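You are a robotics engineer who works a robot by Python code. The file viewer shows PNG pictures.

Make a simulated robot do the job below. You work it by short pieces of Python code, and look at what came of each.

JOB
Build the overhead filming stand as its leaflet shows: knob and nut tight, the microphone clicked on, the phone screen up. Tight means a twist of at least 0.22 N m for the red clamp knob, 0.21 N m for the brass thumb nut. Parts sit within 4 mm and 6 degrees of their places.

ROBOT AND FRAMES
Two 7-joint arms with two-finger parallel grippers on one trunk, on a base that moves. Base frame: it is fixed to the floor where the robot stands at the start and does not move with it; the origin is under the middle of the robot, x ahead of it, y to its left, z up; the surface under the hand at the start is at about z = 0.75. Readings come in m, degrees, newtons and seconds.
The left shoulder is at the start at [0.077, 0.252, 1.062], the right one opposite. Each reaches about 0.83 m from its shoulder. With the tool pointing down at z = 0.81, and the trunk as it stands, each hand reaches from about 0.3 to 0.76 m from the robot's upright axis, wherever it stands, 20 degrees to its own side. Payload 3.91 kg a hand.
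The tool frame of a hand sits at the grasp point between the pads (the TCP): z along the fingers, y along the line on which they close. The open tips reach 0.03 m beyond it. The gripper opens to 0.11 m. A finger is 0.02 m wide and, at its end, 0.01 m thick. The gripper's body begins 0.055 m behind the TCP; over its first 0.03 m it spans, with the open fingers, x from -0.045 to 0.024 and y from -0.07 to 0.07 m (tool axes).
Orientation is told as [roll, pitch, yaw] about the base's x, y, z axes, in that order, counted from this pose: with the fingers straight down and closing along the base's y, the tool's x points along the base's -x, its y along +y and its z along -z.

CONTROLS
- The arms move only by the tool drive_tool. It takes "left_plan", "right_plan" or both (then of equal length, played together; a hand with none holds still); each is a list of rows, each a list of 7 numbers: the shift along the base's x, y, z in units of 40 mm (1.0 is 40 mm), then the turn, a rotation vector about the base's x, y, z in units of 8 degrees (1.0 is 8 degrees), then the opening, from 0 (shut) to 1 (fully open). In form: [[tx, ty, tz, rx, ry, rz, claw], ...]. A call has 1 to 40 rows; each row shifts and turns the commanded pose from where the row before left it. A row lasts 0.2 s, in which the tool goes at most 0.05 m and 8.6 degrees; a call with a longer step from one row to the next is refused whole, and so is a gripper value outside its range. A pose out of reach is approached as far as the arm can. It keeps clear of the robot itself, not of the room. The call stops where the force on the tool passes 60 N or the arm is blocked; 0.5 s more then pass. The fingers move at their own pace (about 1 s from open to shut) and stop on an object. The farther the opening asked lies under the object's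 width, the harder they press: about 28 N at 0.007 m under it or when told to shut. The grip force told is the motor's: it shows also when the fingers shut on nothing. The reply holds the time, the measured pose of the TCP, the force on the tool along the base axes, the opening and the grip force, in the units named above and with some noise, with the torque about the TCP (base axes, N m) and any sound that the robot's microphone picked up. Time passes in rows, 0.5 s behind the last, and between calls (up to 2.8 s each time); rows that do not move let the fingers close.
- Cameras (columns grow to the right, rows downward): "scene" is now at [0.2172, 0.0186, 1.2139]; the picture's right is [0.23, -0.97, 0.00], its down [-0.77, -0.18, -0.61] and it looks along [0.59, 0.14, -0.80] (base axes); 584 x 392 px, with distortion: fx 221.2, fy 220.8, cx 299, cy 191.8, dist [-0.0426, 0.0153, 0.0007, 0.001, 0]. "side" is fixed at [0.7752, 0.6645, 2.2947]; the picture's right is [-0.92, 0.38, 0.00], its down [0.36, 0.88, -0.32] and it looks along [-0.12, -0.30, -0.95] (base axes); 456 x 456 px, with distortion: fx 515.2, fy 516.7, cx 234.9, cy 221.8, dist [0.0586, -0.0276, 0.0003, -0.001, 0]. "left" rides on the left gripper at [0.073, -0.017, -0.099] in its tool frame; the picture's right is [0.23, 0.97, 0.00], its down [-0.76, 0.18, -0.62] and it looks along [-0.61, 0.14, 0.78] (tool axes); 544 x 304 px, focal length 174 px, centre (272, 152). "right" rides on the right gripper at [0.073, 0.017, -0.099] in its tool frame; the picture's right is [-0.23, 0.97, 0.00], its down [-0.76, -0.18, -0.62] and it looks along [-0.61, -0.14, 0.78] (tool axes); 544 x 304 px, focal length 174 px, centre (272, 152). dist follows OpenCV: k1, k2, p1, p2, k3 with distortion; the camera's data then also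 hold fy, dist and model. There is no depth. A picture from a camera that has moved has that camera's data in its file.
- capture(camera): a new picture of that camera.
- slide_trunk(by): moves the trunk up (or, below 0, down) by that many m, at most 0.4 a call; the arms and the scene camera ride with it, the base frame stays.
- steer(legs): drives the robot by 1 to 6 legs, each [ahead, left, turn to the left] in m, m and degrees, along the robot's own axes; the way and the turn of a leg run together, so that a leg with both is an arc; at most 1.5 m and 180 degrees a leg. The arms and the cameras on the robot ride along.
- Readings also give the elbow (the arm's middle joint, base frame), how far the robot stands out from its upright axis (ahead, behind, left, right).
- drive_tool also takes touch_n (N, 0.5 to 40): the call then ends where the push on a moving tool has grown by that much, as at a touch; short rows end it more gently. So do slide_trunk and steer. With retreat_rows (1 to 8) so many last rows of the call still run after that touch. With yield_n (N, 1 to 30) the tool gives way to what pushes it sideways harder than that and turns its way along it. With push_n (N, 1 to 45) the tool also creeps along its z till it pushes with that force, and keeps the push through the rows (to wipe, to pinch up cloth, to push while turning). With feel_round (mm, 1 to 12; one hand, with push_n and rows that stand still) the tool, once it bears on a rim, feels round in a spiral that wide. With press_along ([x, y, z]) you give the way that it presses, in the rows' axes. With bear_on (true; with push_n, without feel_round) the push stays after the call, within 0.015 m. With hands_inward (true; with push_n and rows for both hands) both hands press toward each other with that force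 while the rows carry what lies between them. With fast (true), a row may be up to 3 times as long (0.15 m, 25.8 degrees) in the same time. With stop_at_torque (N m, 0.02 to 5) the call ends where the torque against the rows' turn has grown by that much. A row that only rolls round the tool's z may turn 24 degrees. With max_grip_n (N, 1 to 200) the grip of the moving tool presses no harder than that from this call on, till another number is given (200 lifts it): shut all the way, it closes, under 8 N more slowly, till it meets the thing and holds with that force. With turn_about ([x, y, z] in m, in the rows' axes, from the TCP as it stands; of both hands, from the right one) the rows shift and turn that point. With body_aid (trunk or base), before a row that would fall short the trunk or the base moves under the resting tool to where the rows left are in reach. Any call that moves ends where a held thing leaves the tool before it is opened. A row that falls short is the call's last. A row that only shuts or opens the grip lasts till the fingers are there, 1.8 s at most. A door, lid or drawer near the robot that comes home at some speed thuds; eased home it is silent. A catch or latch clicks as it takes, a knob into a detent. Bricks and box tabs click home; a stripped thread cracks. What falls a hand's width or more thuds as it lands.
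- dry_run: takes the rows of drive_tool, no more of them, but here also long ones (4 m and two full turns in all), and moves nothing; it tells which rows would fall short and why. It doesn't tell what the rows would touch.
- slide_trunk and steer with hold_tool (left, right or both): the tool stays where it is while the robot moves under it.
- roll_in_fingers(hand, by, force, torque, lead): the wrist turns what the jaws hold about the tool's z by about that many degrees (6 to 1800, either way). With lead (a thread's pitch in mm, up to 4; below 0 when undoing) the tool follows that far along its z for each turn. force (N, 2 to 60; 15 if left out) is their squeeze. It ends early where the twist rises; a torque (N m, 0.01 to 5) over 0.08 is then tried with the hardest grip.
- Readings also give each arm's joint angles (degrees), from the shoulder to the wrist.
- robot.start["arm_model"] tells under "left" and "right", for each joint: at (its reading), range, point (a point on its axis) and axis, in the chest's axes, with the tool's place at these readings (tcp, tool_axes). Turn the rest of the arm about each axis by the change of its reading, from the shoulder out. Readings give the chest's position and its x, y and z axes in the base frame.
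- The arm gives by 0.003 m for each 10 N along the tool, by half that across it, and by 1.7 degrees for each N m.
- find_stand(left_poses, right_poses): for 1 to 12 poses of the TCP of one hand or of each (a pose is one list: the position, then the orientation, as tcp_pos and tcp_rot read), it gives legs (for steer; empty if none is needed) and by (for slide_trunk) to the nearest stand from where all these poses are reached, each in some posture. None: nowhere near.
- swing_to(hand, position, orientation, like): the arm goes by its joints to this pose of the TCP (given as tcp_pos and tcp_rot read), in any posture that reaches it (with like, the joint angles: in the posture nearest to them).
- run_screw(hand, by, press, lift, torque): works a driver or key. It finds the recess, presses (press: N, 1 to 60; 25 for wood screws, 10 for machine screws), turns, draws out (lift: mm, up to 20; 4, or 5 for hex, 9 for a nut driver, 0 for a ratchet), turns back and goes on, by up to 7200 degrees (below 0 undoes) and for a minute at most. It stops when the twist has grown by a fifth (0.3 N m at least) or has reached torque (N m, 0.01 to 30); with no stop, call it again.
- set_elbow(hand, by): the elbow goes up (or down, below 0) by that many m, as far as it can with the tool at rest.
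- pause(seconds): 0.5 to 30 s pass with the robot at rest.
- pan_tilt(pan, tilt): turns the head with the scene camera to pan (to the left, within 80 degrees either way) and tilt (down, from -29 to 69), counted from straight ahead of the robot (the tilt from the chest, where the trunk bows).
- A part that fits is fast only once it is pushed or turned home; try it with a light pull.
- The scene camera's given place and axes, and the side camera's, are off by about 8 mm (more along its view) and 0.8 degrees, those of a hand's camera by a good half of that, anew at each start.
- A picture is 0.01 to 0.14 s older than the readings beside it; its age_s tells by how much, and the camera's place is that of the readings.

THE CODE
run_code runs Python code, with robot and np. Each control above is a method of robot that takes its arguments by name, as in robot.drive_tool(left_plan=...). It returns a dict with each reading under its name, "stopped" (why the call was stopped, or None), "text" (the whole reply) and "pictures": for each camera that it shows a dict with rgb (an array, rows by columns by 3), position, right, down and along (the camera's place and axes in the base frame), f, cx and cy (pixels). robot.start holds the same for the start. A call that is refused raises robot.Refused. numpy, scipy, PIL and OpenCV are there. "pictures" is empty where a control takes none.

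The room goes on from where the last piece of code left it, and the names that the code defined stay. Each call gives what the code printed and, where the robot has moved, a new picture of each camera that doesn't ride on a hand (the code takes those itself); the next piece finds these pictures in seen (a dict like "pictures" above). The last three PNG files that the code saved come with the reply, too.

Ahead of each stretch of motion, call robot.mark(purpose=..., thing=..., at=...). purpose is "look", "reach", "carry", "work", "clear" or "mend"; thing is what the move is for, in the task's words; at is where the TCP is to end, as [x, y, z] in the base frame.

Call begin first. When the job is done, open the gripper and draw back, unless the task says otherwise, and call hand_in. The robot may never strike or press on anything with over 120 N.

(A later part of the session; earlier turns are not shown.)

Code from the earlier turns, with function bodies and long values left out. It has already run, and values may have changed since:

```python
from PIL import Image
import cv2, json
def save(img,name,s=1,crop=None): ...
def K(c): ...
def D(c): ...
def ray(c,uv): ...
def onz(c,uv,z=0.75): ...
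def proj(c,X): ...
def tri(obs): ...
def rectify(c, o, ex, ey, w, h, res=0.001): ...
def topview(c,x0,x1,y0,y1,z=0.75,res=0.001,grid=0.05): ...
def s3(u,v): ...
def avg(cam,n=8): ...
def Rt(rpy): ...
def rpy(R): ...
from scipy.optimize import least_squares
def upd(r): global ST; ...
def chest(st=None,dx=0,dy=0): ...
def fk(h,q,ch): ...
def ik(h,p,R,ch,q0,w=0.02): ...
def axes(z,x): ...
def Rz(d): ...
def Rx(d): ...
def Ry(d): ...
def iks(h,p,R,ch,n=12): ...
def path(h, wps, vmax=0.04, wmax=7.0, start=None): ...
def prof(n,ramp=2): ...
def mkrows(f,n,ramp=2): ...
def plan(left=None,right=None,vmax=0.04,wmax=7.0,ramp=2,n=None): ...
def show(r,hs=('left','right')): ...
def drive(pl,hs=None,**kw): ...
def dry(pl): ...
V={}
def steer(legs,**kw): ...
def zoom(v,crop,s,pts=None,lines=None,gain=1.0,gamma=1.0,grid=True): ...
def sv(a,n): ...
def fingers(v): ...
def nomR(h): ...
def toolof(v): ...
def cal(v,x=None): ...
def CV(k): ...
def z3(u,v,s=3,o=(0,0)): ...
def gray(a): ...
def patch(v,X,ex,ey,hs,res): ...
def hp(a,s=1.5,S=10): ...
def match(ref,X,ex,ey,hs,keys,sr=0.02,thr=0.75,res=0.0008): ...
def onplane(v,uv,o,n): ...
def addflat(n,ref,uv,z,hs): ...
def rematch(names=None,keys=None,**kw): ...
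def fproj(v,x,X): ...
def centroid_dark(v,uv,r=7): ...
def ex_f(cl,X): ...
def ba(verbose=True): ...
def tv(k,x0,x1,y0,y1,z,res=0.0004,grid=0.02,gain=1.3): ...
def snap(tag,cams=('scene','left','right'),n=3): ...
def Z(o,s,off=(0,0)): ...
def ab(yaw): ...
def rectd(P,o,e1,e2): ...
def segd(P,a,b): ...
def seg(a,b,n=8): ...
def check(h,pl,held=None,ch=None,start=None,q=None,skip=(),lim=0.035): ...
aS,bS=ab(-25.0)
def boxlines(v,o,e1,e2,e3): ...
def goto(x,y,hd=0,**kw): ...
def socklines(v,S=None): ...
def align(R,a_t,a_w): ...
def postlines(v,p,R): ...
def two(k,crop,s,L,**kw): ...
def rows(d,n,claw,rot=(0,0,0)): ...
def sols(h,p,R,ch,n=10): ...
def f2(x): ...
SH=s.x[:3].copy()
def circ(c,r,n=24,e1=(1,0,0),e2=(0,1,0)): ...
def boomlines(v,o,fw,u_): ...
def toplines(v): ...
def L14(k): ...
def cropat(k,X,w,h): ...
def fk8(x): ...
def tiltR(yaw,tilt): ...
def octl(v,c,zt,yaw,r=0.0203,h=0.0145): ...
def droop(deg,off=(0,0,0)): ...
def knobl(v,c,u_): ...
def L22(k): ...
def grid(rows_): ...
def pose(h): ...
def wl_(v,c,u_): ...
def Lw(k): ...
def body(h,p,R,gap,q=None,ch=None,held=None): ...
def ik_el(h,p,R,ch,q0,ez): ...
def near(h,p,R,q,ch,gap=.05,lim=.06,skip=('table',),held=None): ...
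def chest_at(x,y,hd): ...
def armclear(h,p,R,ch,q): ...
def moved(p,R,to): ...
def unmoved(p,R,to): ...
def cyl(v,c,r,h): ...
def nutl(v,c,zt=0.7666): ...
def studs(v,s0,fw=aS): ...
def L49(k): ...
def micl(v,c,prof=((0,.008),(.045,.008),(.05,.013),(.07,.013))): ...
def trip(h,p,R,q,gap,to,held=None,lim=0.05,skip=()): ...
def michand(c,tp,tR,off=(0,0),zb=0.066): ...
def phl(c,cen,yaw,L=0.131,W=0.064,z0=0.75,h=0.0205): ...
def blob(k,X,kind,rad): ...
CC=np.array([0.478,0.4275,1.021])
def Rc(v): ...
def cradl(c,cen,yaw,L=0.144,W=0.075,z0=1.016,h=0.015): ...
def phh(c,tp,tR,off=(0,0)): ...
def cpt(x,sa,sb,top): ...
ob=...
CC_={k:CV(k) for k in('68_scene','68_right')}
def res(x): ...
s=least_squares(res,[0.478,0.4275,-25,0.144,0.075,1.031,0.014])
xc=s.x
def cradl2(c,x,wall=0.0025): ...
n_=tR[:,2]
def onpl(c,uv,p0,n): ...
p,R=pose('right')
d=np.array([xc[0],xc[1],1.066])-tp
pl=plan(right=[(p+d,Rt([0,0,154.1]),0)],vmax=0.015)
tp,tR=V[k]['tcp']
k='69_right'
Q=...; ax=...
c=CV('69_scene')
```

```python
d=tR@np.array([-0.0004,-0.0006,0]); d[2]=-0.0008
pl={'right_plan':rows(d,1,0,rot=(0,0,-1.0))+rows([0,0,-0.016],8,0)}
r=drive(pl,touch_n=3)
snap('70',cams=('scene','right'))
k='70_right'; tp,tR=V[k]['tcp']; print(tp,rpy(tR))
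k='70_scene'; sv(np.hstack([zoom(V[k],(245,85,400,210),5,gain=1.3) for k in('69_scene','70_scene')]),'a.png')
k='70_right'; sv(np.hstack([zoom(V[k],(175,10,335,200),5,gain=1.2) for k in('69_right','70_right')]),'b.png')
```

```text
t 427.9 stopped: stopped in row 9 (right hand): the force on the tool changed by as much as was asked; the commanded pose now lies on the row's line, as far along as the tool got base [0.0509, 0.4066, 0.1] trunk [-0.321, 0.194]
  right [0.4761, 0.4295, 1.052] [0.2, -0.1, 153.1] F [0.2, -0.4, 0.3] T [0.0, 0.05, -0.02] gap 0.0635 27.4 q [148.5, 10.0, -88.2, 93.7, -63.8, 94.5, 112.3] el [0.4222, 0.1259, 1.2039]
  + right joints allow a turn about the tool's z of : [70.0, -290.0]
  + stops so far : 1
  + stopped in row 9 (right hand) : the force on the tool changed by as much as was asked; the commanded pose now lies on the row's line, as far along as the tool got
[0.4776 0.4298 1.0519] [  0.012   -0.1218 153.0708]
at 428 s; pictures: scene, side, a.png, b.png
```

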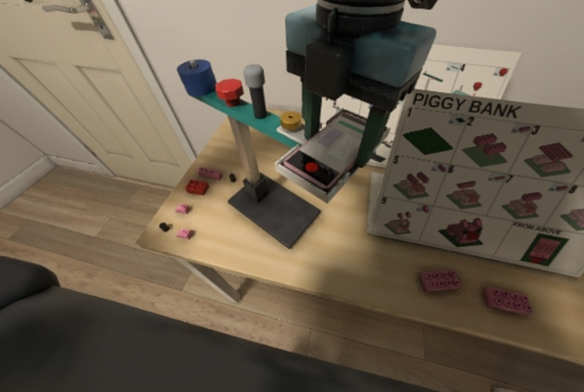

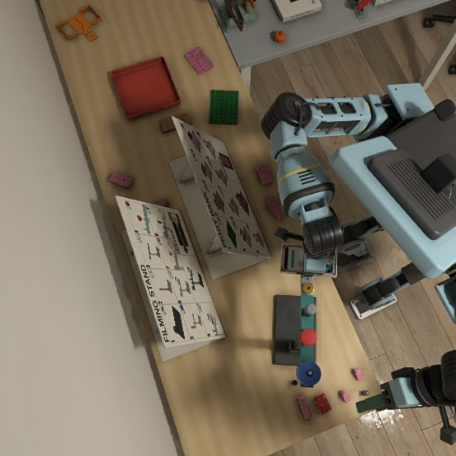

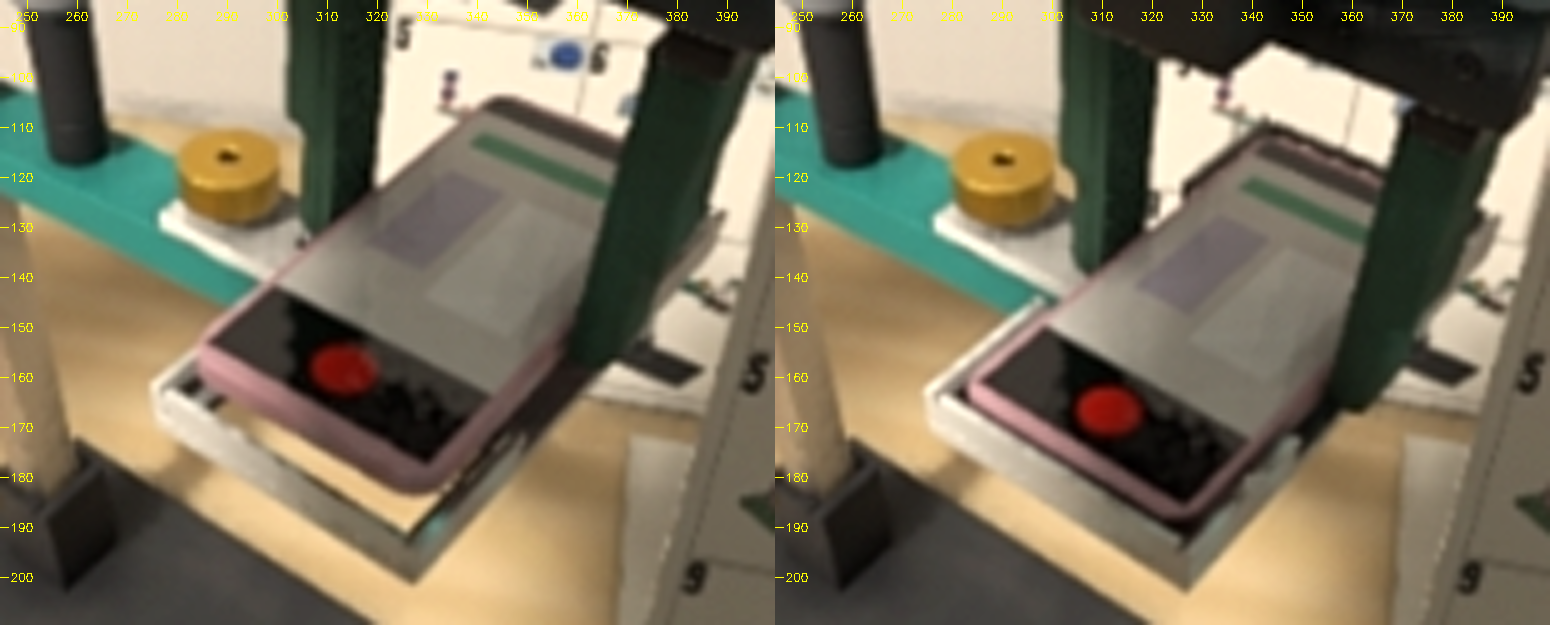

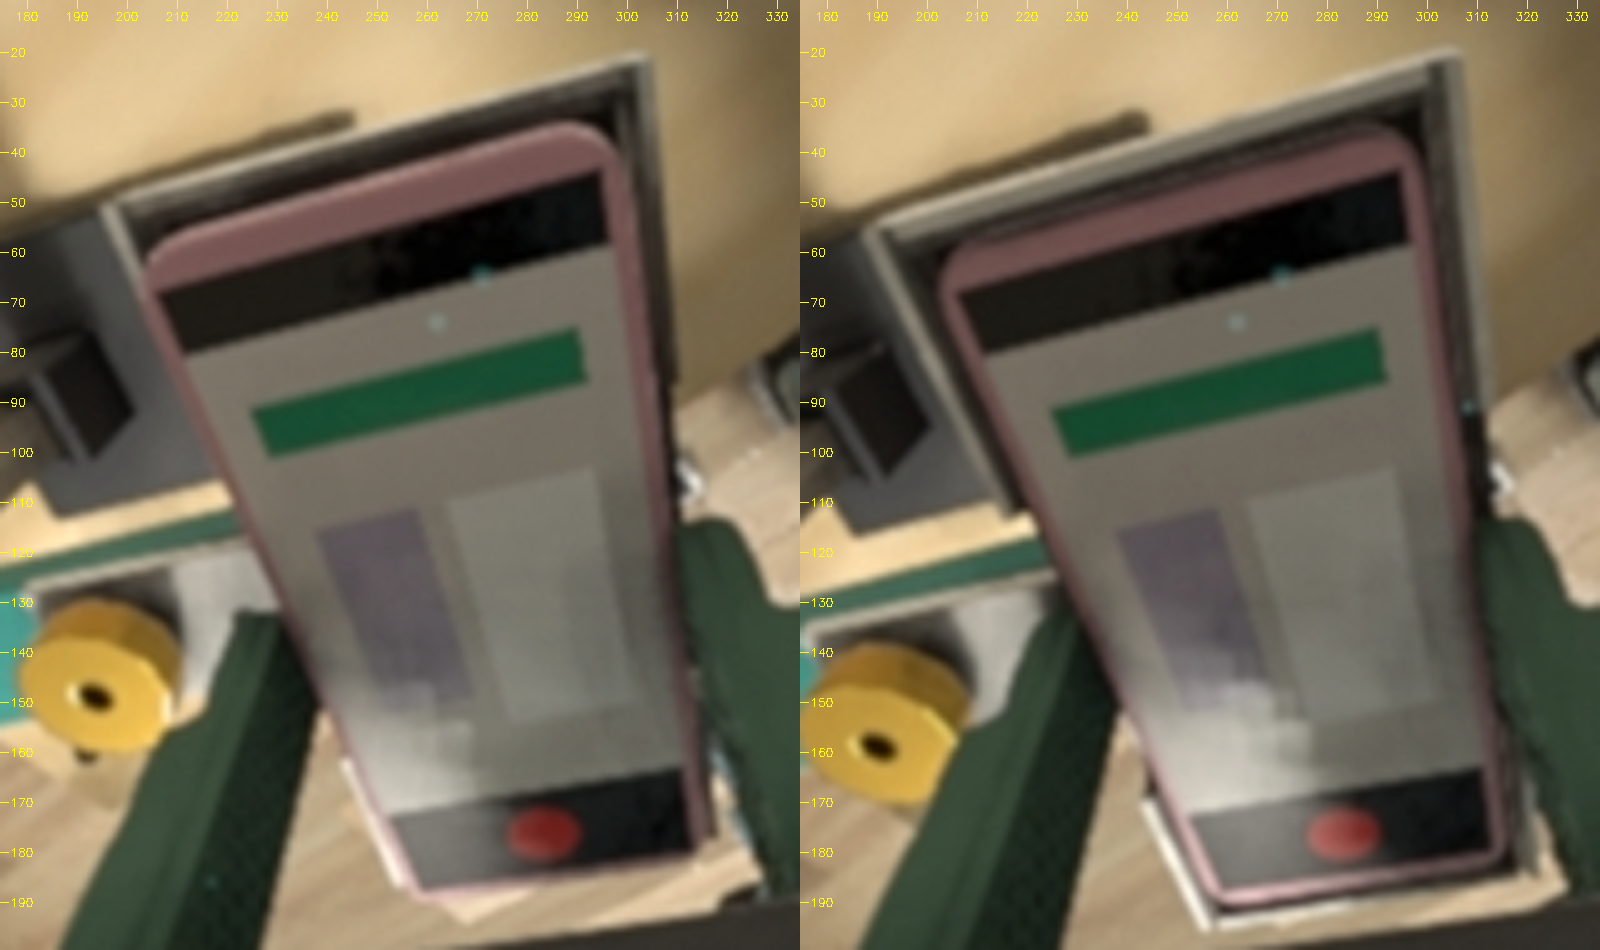

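```python
robot.mark(purpose='clear',thing='phone',at=[0.46,0.26,1.14])
r=drive({'right_plan':rows([0,0,0],1,0.635)})
snap('71',cams=('scene','right'))
p,R=pose('right')
pl=plan(right=[(p+[0,0,0.035],R,0.64),(p+[-0.003,-0.035,0.075],R,0.75),(np.array([0.47,0.26,1.14]),Rt([0,0,160]),0.9)],vmax=0.03,ramp=3)
check('right',pl,lim=0.05); dry(pl)
print(np.round(np.cumsum(np.array(pl['right_plan'])[:,:3]*40,axis=0)[:6],1))
sv(np.hstack([zoom(V[k],(245,85,400,210),5,gain=1.3) for k in('70_scene','71_scene')]),'a.png')
sv(np.hstack([zoom(V[k],(175,10,335,200),5,gain=1.2) for k in('70_right','71_right')]),'b.png')
```

```text
t 428.6 stopped: None base [0.0509, 0.4066, 0.1] trunk [-0.321, 0.194]
  right [0.4753, 0.4296, 1.0528] [0.1, -0.1, 153.0] F [1.0, -0.6, 2.2] T [0.07, -0.01, 0.0] gap 0.0695 0.0 q [148.6, 10.0, -88.1, 93.7, -63.8, 94.5, 112.3] el [0.4222, 0.1259, 1.2039]
  + left_mean force : [-0.16, 0.06, 0.22]
  + right_mean force : [-0.71, -1.32, 1.58]
  + right joints allow a turn about the tool's z of : [70.0, -290.0]
  + stops so far : 1
right ikerr 0.0 q end [154.  35. -81. 102. -58. 109.  95.] elbow [ 0.37 -0.01  1.21] near {('fing', 'boom'): (0.004, 0), ('fing', 'cradle'): (-0.004, 0)}
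{'right_plan': 11} every row is in reach
[[  0.    0.    7.6]
 [  0.    0.   22. ]
 [ -0.1  -1.   41.3]
 [ -1.9 -19.4  66.2]
 [ -3.3 -42.6  76.7]
 [ -4.3 -66.2  80.8]]
at 429 s; pictures: scene, side, a.png, b.png
```

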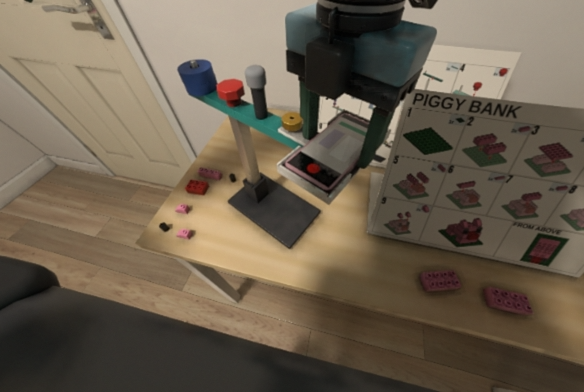

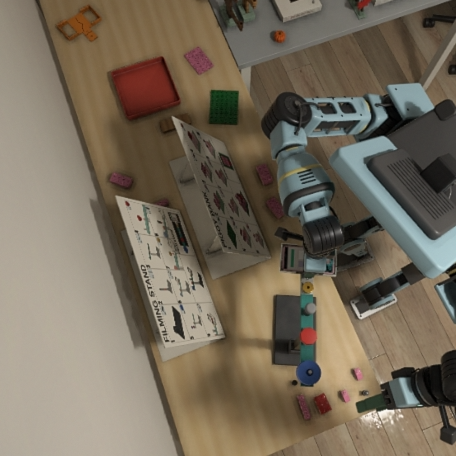

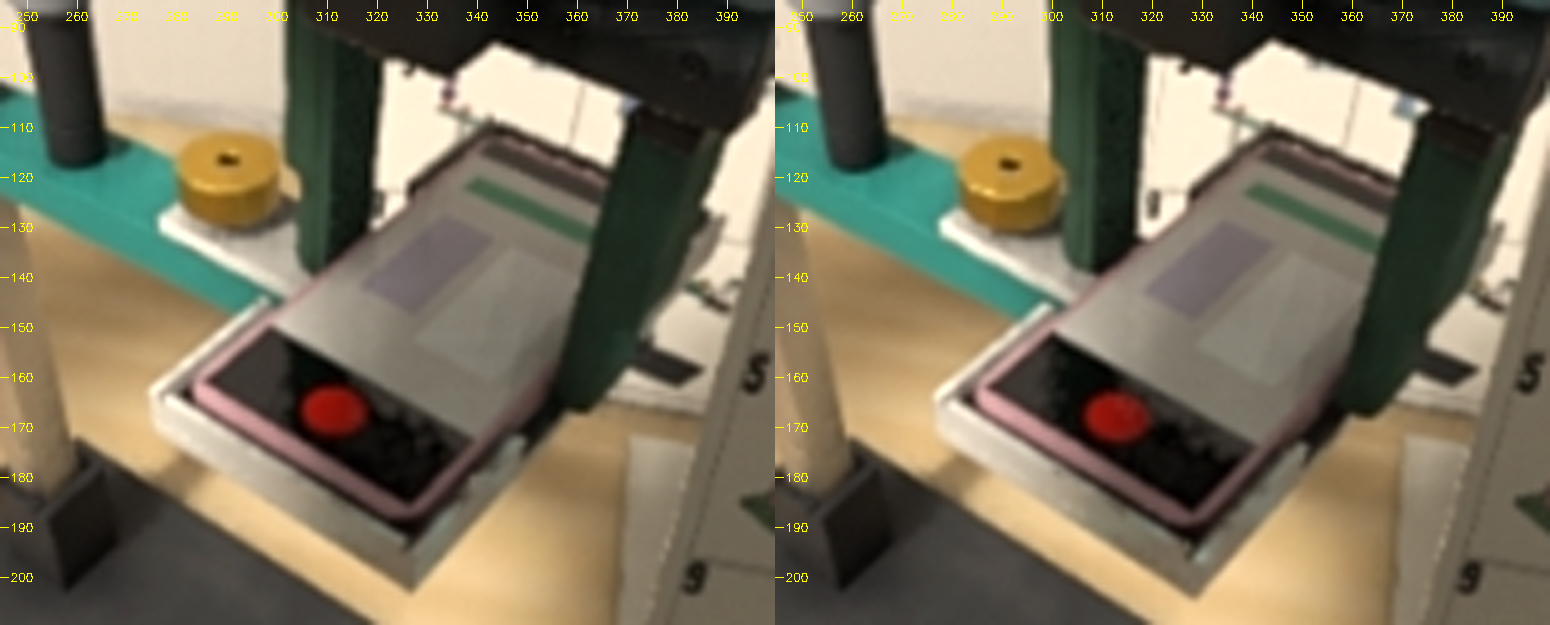

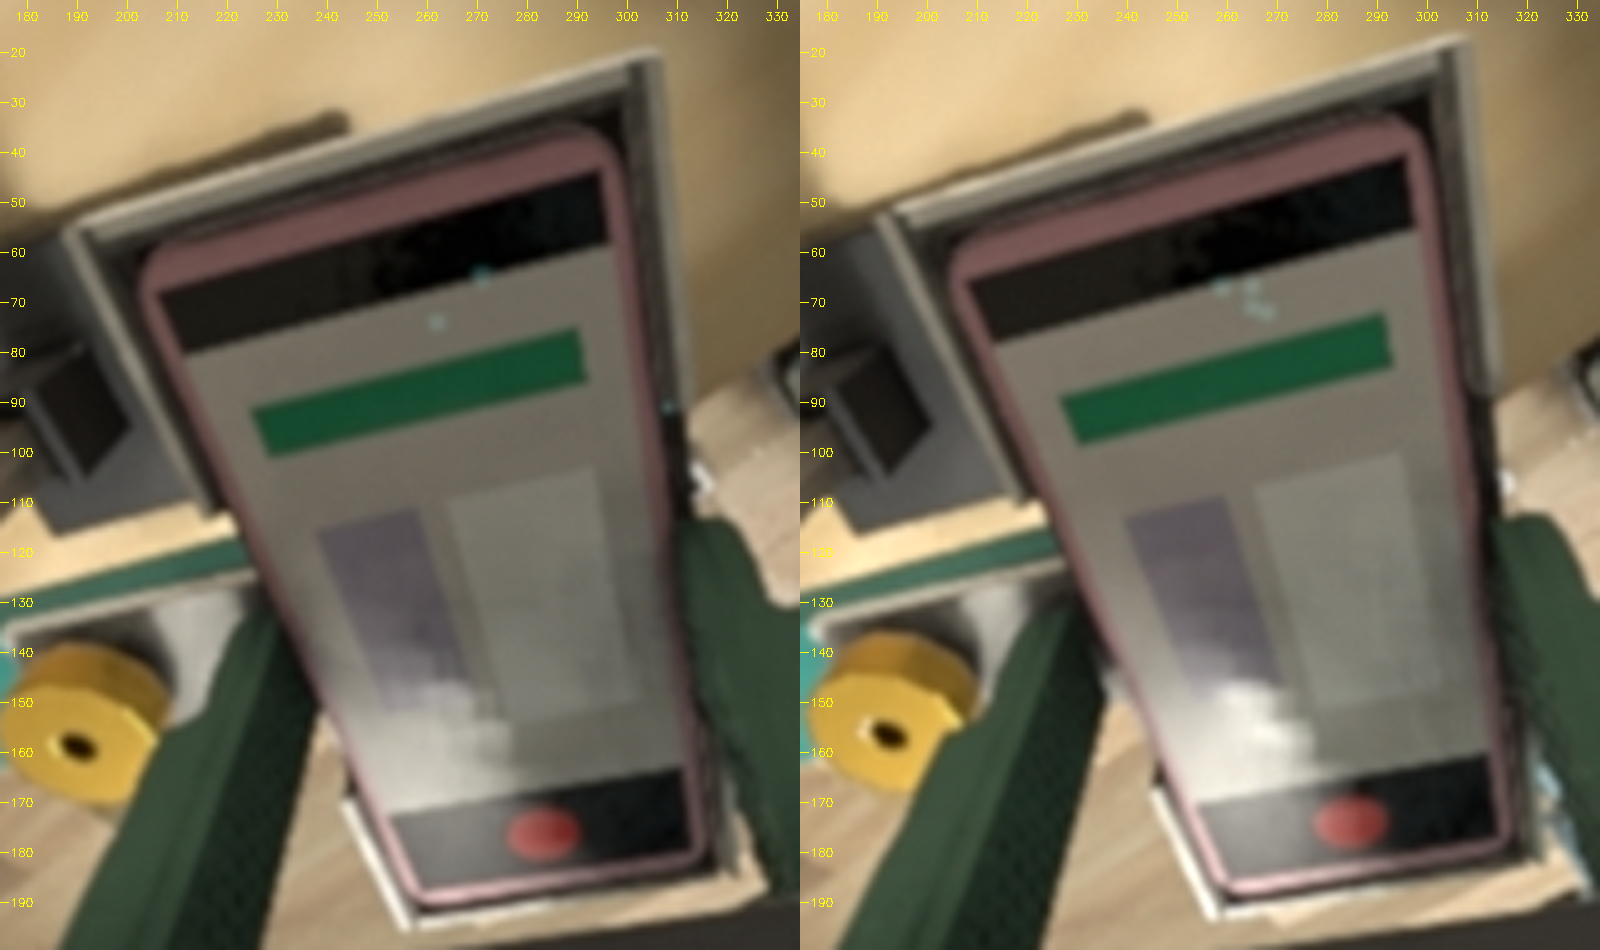

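```python
p,R=pose('right')
first=rows([0,0,0.002],1,0.635)+rows([0,0,0.004],1,0.635)
f,T=path('right',[(p+[0,0,0.04],R,0.64),(p+[-0.003,-0.035,0.078],R,0.75),(np.array([0.47,0.26,1.14]),Rt([0,0,160]),0.9)],0.03,7.0,start=(p+[0,0,0.006],R))
pl={'right_plan':first+mkrows(f,11,3)}
r=drive(pl,hs=('left','right'))
snap('72',cams=('scene','side','right'),n=4)
save(V['72_scene'],'a.png',4,crop=(150,30,430,270))
sv(np.hstack([zoom(V[k],(250,220,370,420),5,gain=1.2) for k in('68_side','72_side')]),'b.png')
save(V['72_right'],'c.png',2)
```

```text
t 432.3 stopped: None base [0.0509, 0.4065, 0.1] trunk [-0.321, 0.194]
  left [0.5071, 0.7782, 1.1898] [39.0, 9.7, -101.3] F [-0.7, 0.0, -1.0] T [0.0, 0.0, 0.0] gap 0.0491 0.0 q [155.0, 70.5, -73.6, 114.3, 91.5, -99.7, -61.5] el [0.2348, 0.9635, 1.1449]
  right [0.4705, 0.2588, 1.1381] [0.0, 0.2, 160.4] F [-0.4, 0.0, 0.3] T [0.01, -0.04, -0.03] gap 0.0984 0.1 q [150.6, 34.5, -77.3, 102.3, -59.3, 111.1, 96.1] el [0.3815, -0.0063, 1.2045]
  + right joints allow a turn about the tool's z of : [80.0, -270.0]
  + stops so far : 1
Traceback (most recent call last):
  File "code125", line 8, in <module>
    sv(np.hstack([zoom(V[k],(250,220,370,420),5,gain=1.2) for k in('68_side','72_side')]),'b.png')
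                       ~^^^
KeyError: '68_side'
at 432 s; pictures: scene, side, a.png
```

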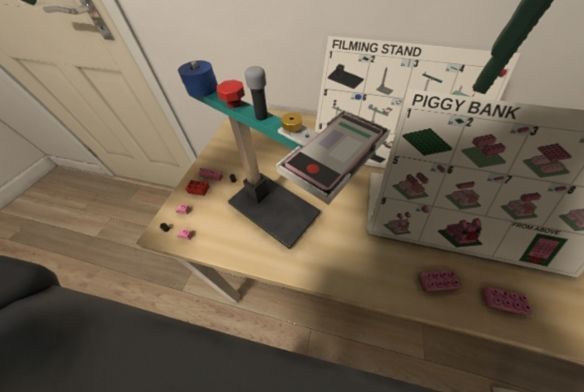

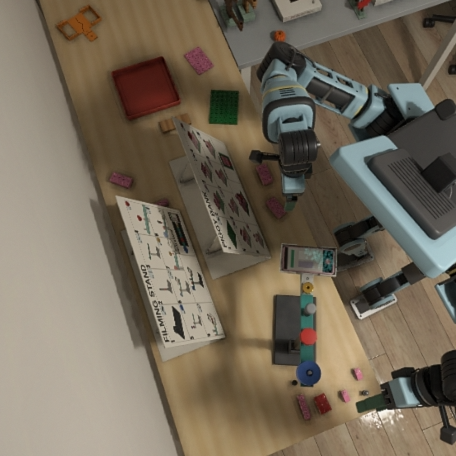

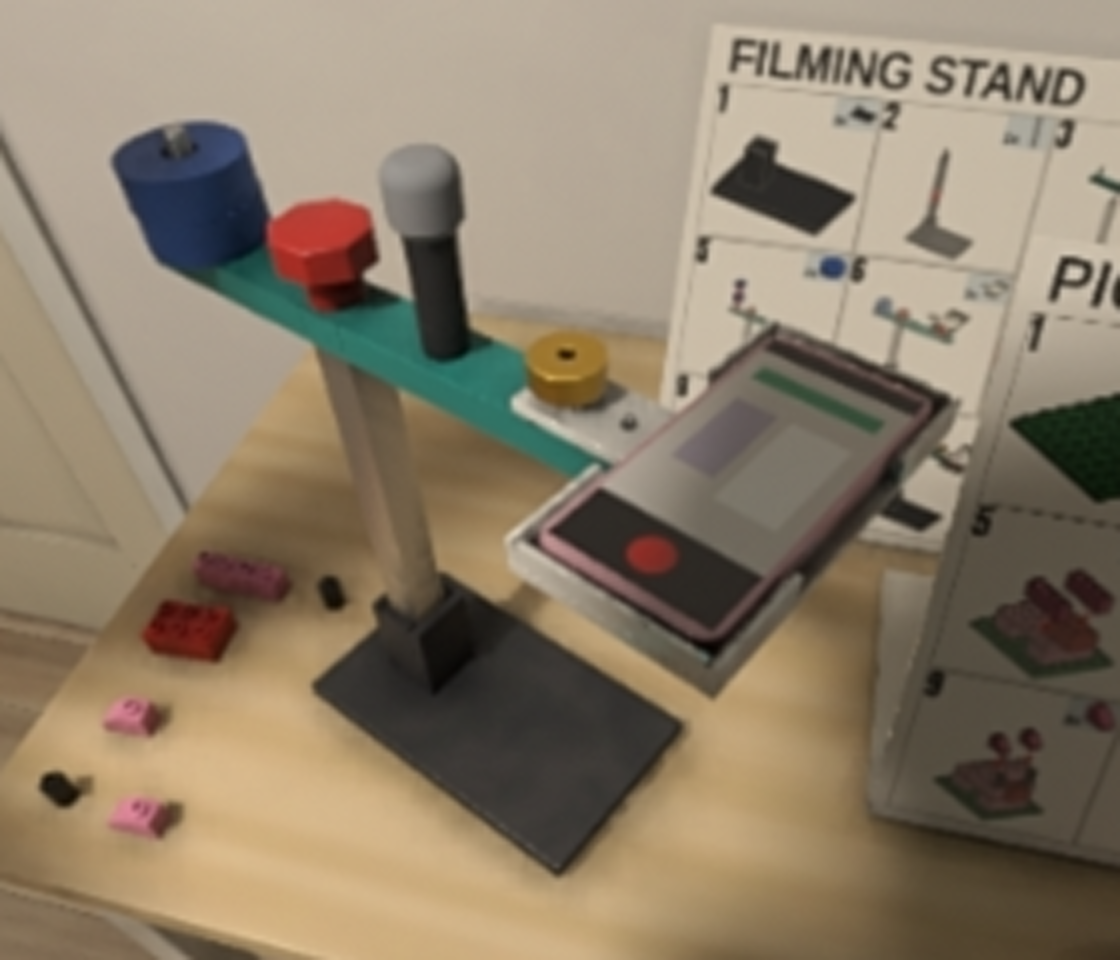

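```python
r=upd(robot.pause(seconds=3)); print(r.get('heard'))
snap('73',cams=('scene','side','right','left'),n=4)
a0,a1=V['0_side']['rgb'],V['73_side']['rgb']
sv(np.hstack([cv2.resize(a0,None,fx=2,fy=2,interpolation=cv2.INTER_CUBIC),cv2.resize(a1,None,fx=2,fy=2,interpolation=cv2.INTER_CUBIC)]),'a.png')
print('scene change over pause',np.abs(V['72_scene']['rgb'].astype(float)-V['73_scene']['rgb'])[50:250,170:400].mean())
k='73_scene'; c=CV(k)
Ls=cyl(c,SH+[0,0,.016],.010,.012)+cyl(c,SH+0.06*aS+[0,0,.016],.009,.045)+cyl(c,SH+0.12*aS+[0,0,.026],.014,.012)+cyl(c,SH-0.081*aS+[0,0,.016],.027,.04)+boxlines(c,np.array([SH[0],SH[1],0.79]),aS*.012,bS*.012,np.array([0,0,.21]))
sv(two(k,(165,50,400,255),4,Ls,gain=1.2),'b.png')
sv(np.hstack([zoom(V['73_side'],(255,225,355,400),5,gain=1.3),np.array(Image.open('leaf.png').crop((1040,800,1660,1200)).rotate(90,expand=True).resize((565,875)))[...,:3]]),'c.png')
```

```text
None
scene change over pause 0.6972898550724638
at 435 s; pictures: scene, side, a.png, b.png, c.png
```

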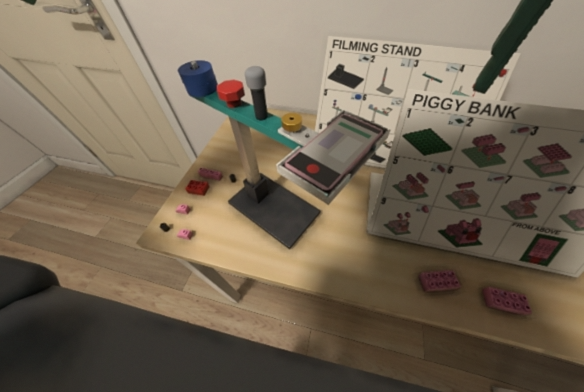

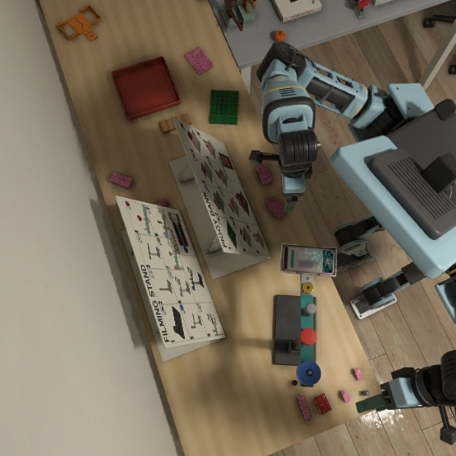

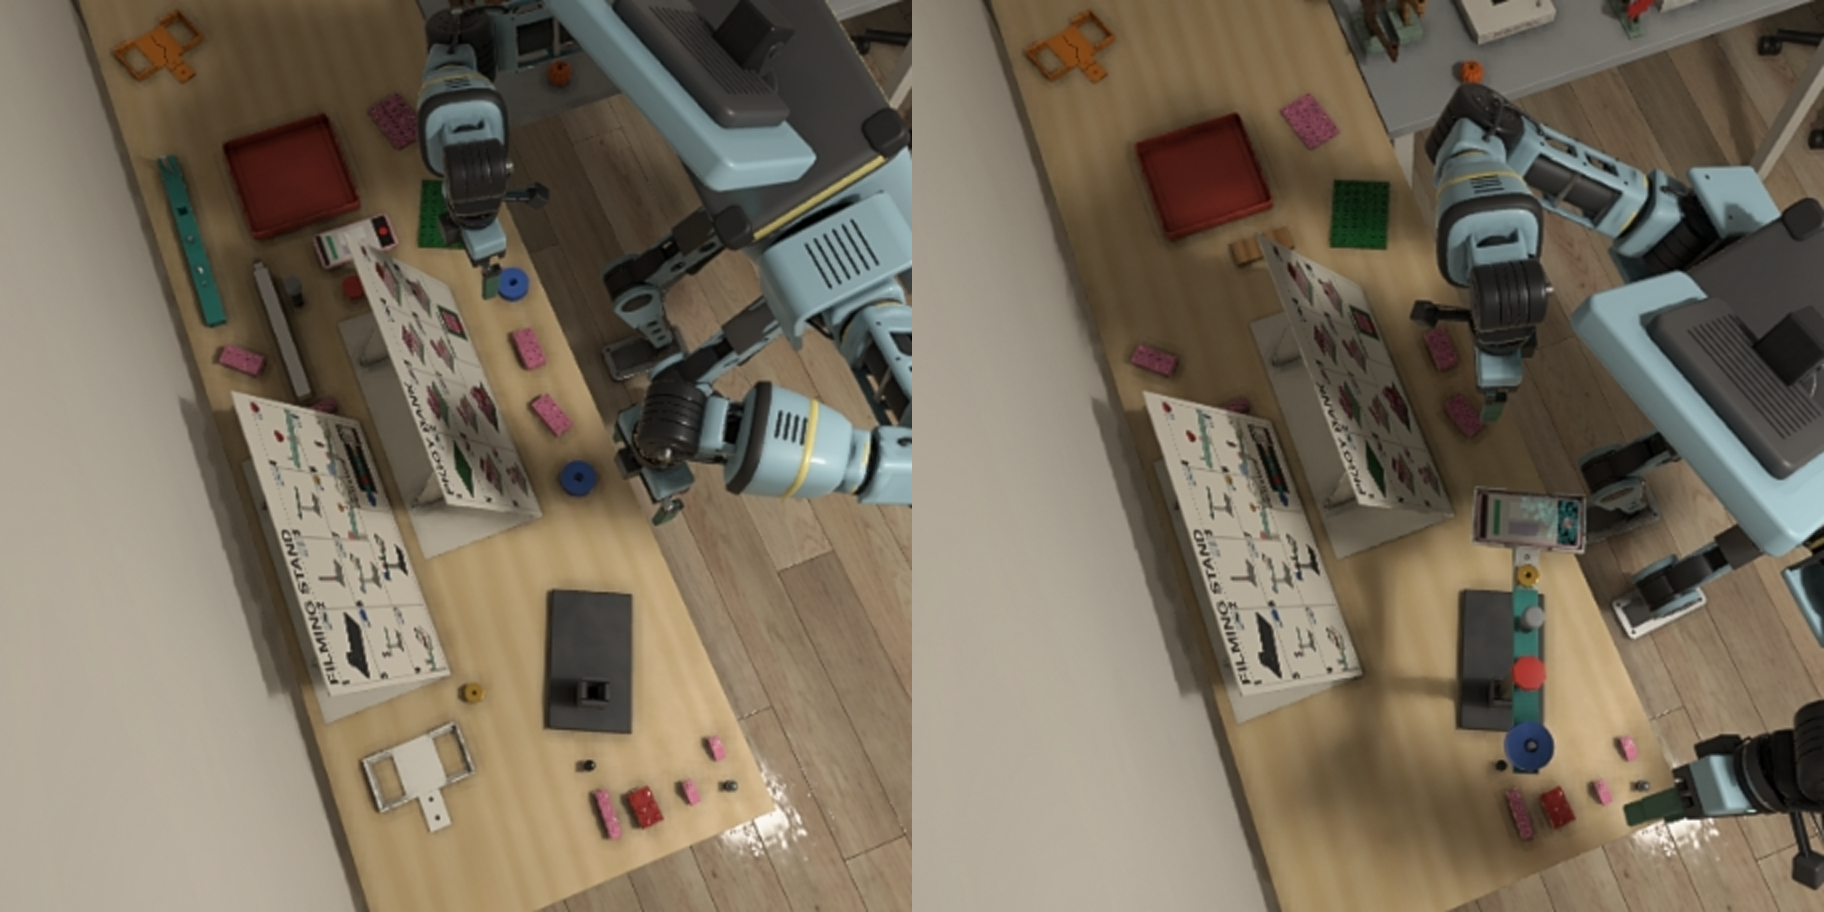

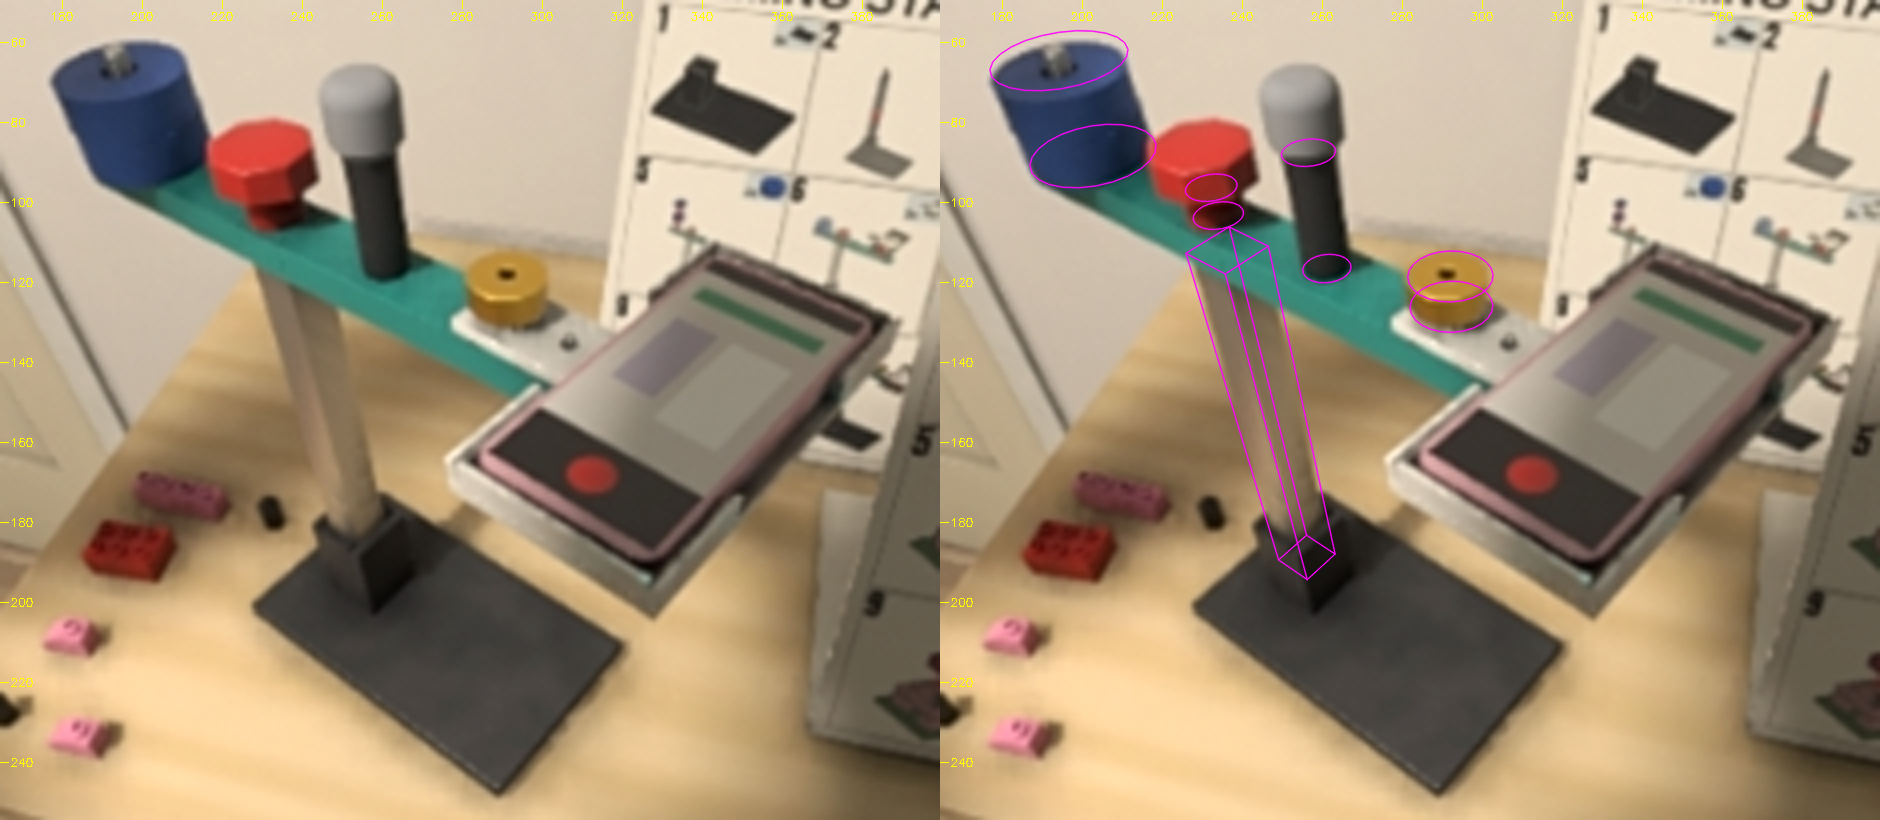

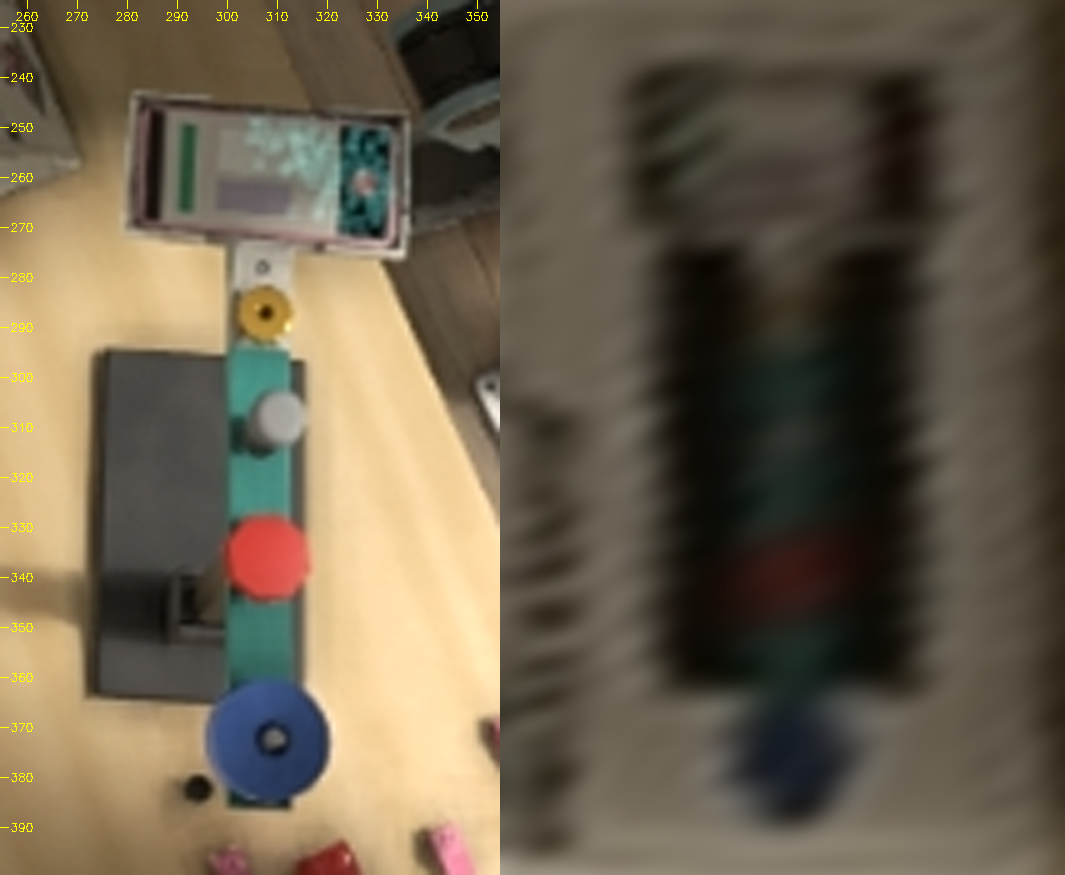

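Request:
hand_in()

```text
Handed in.
```

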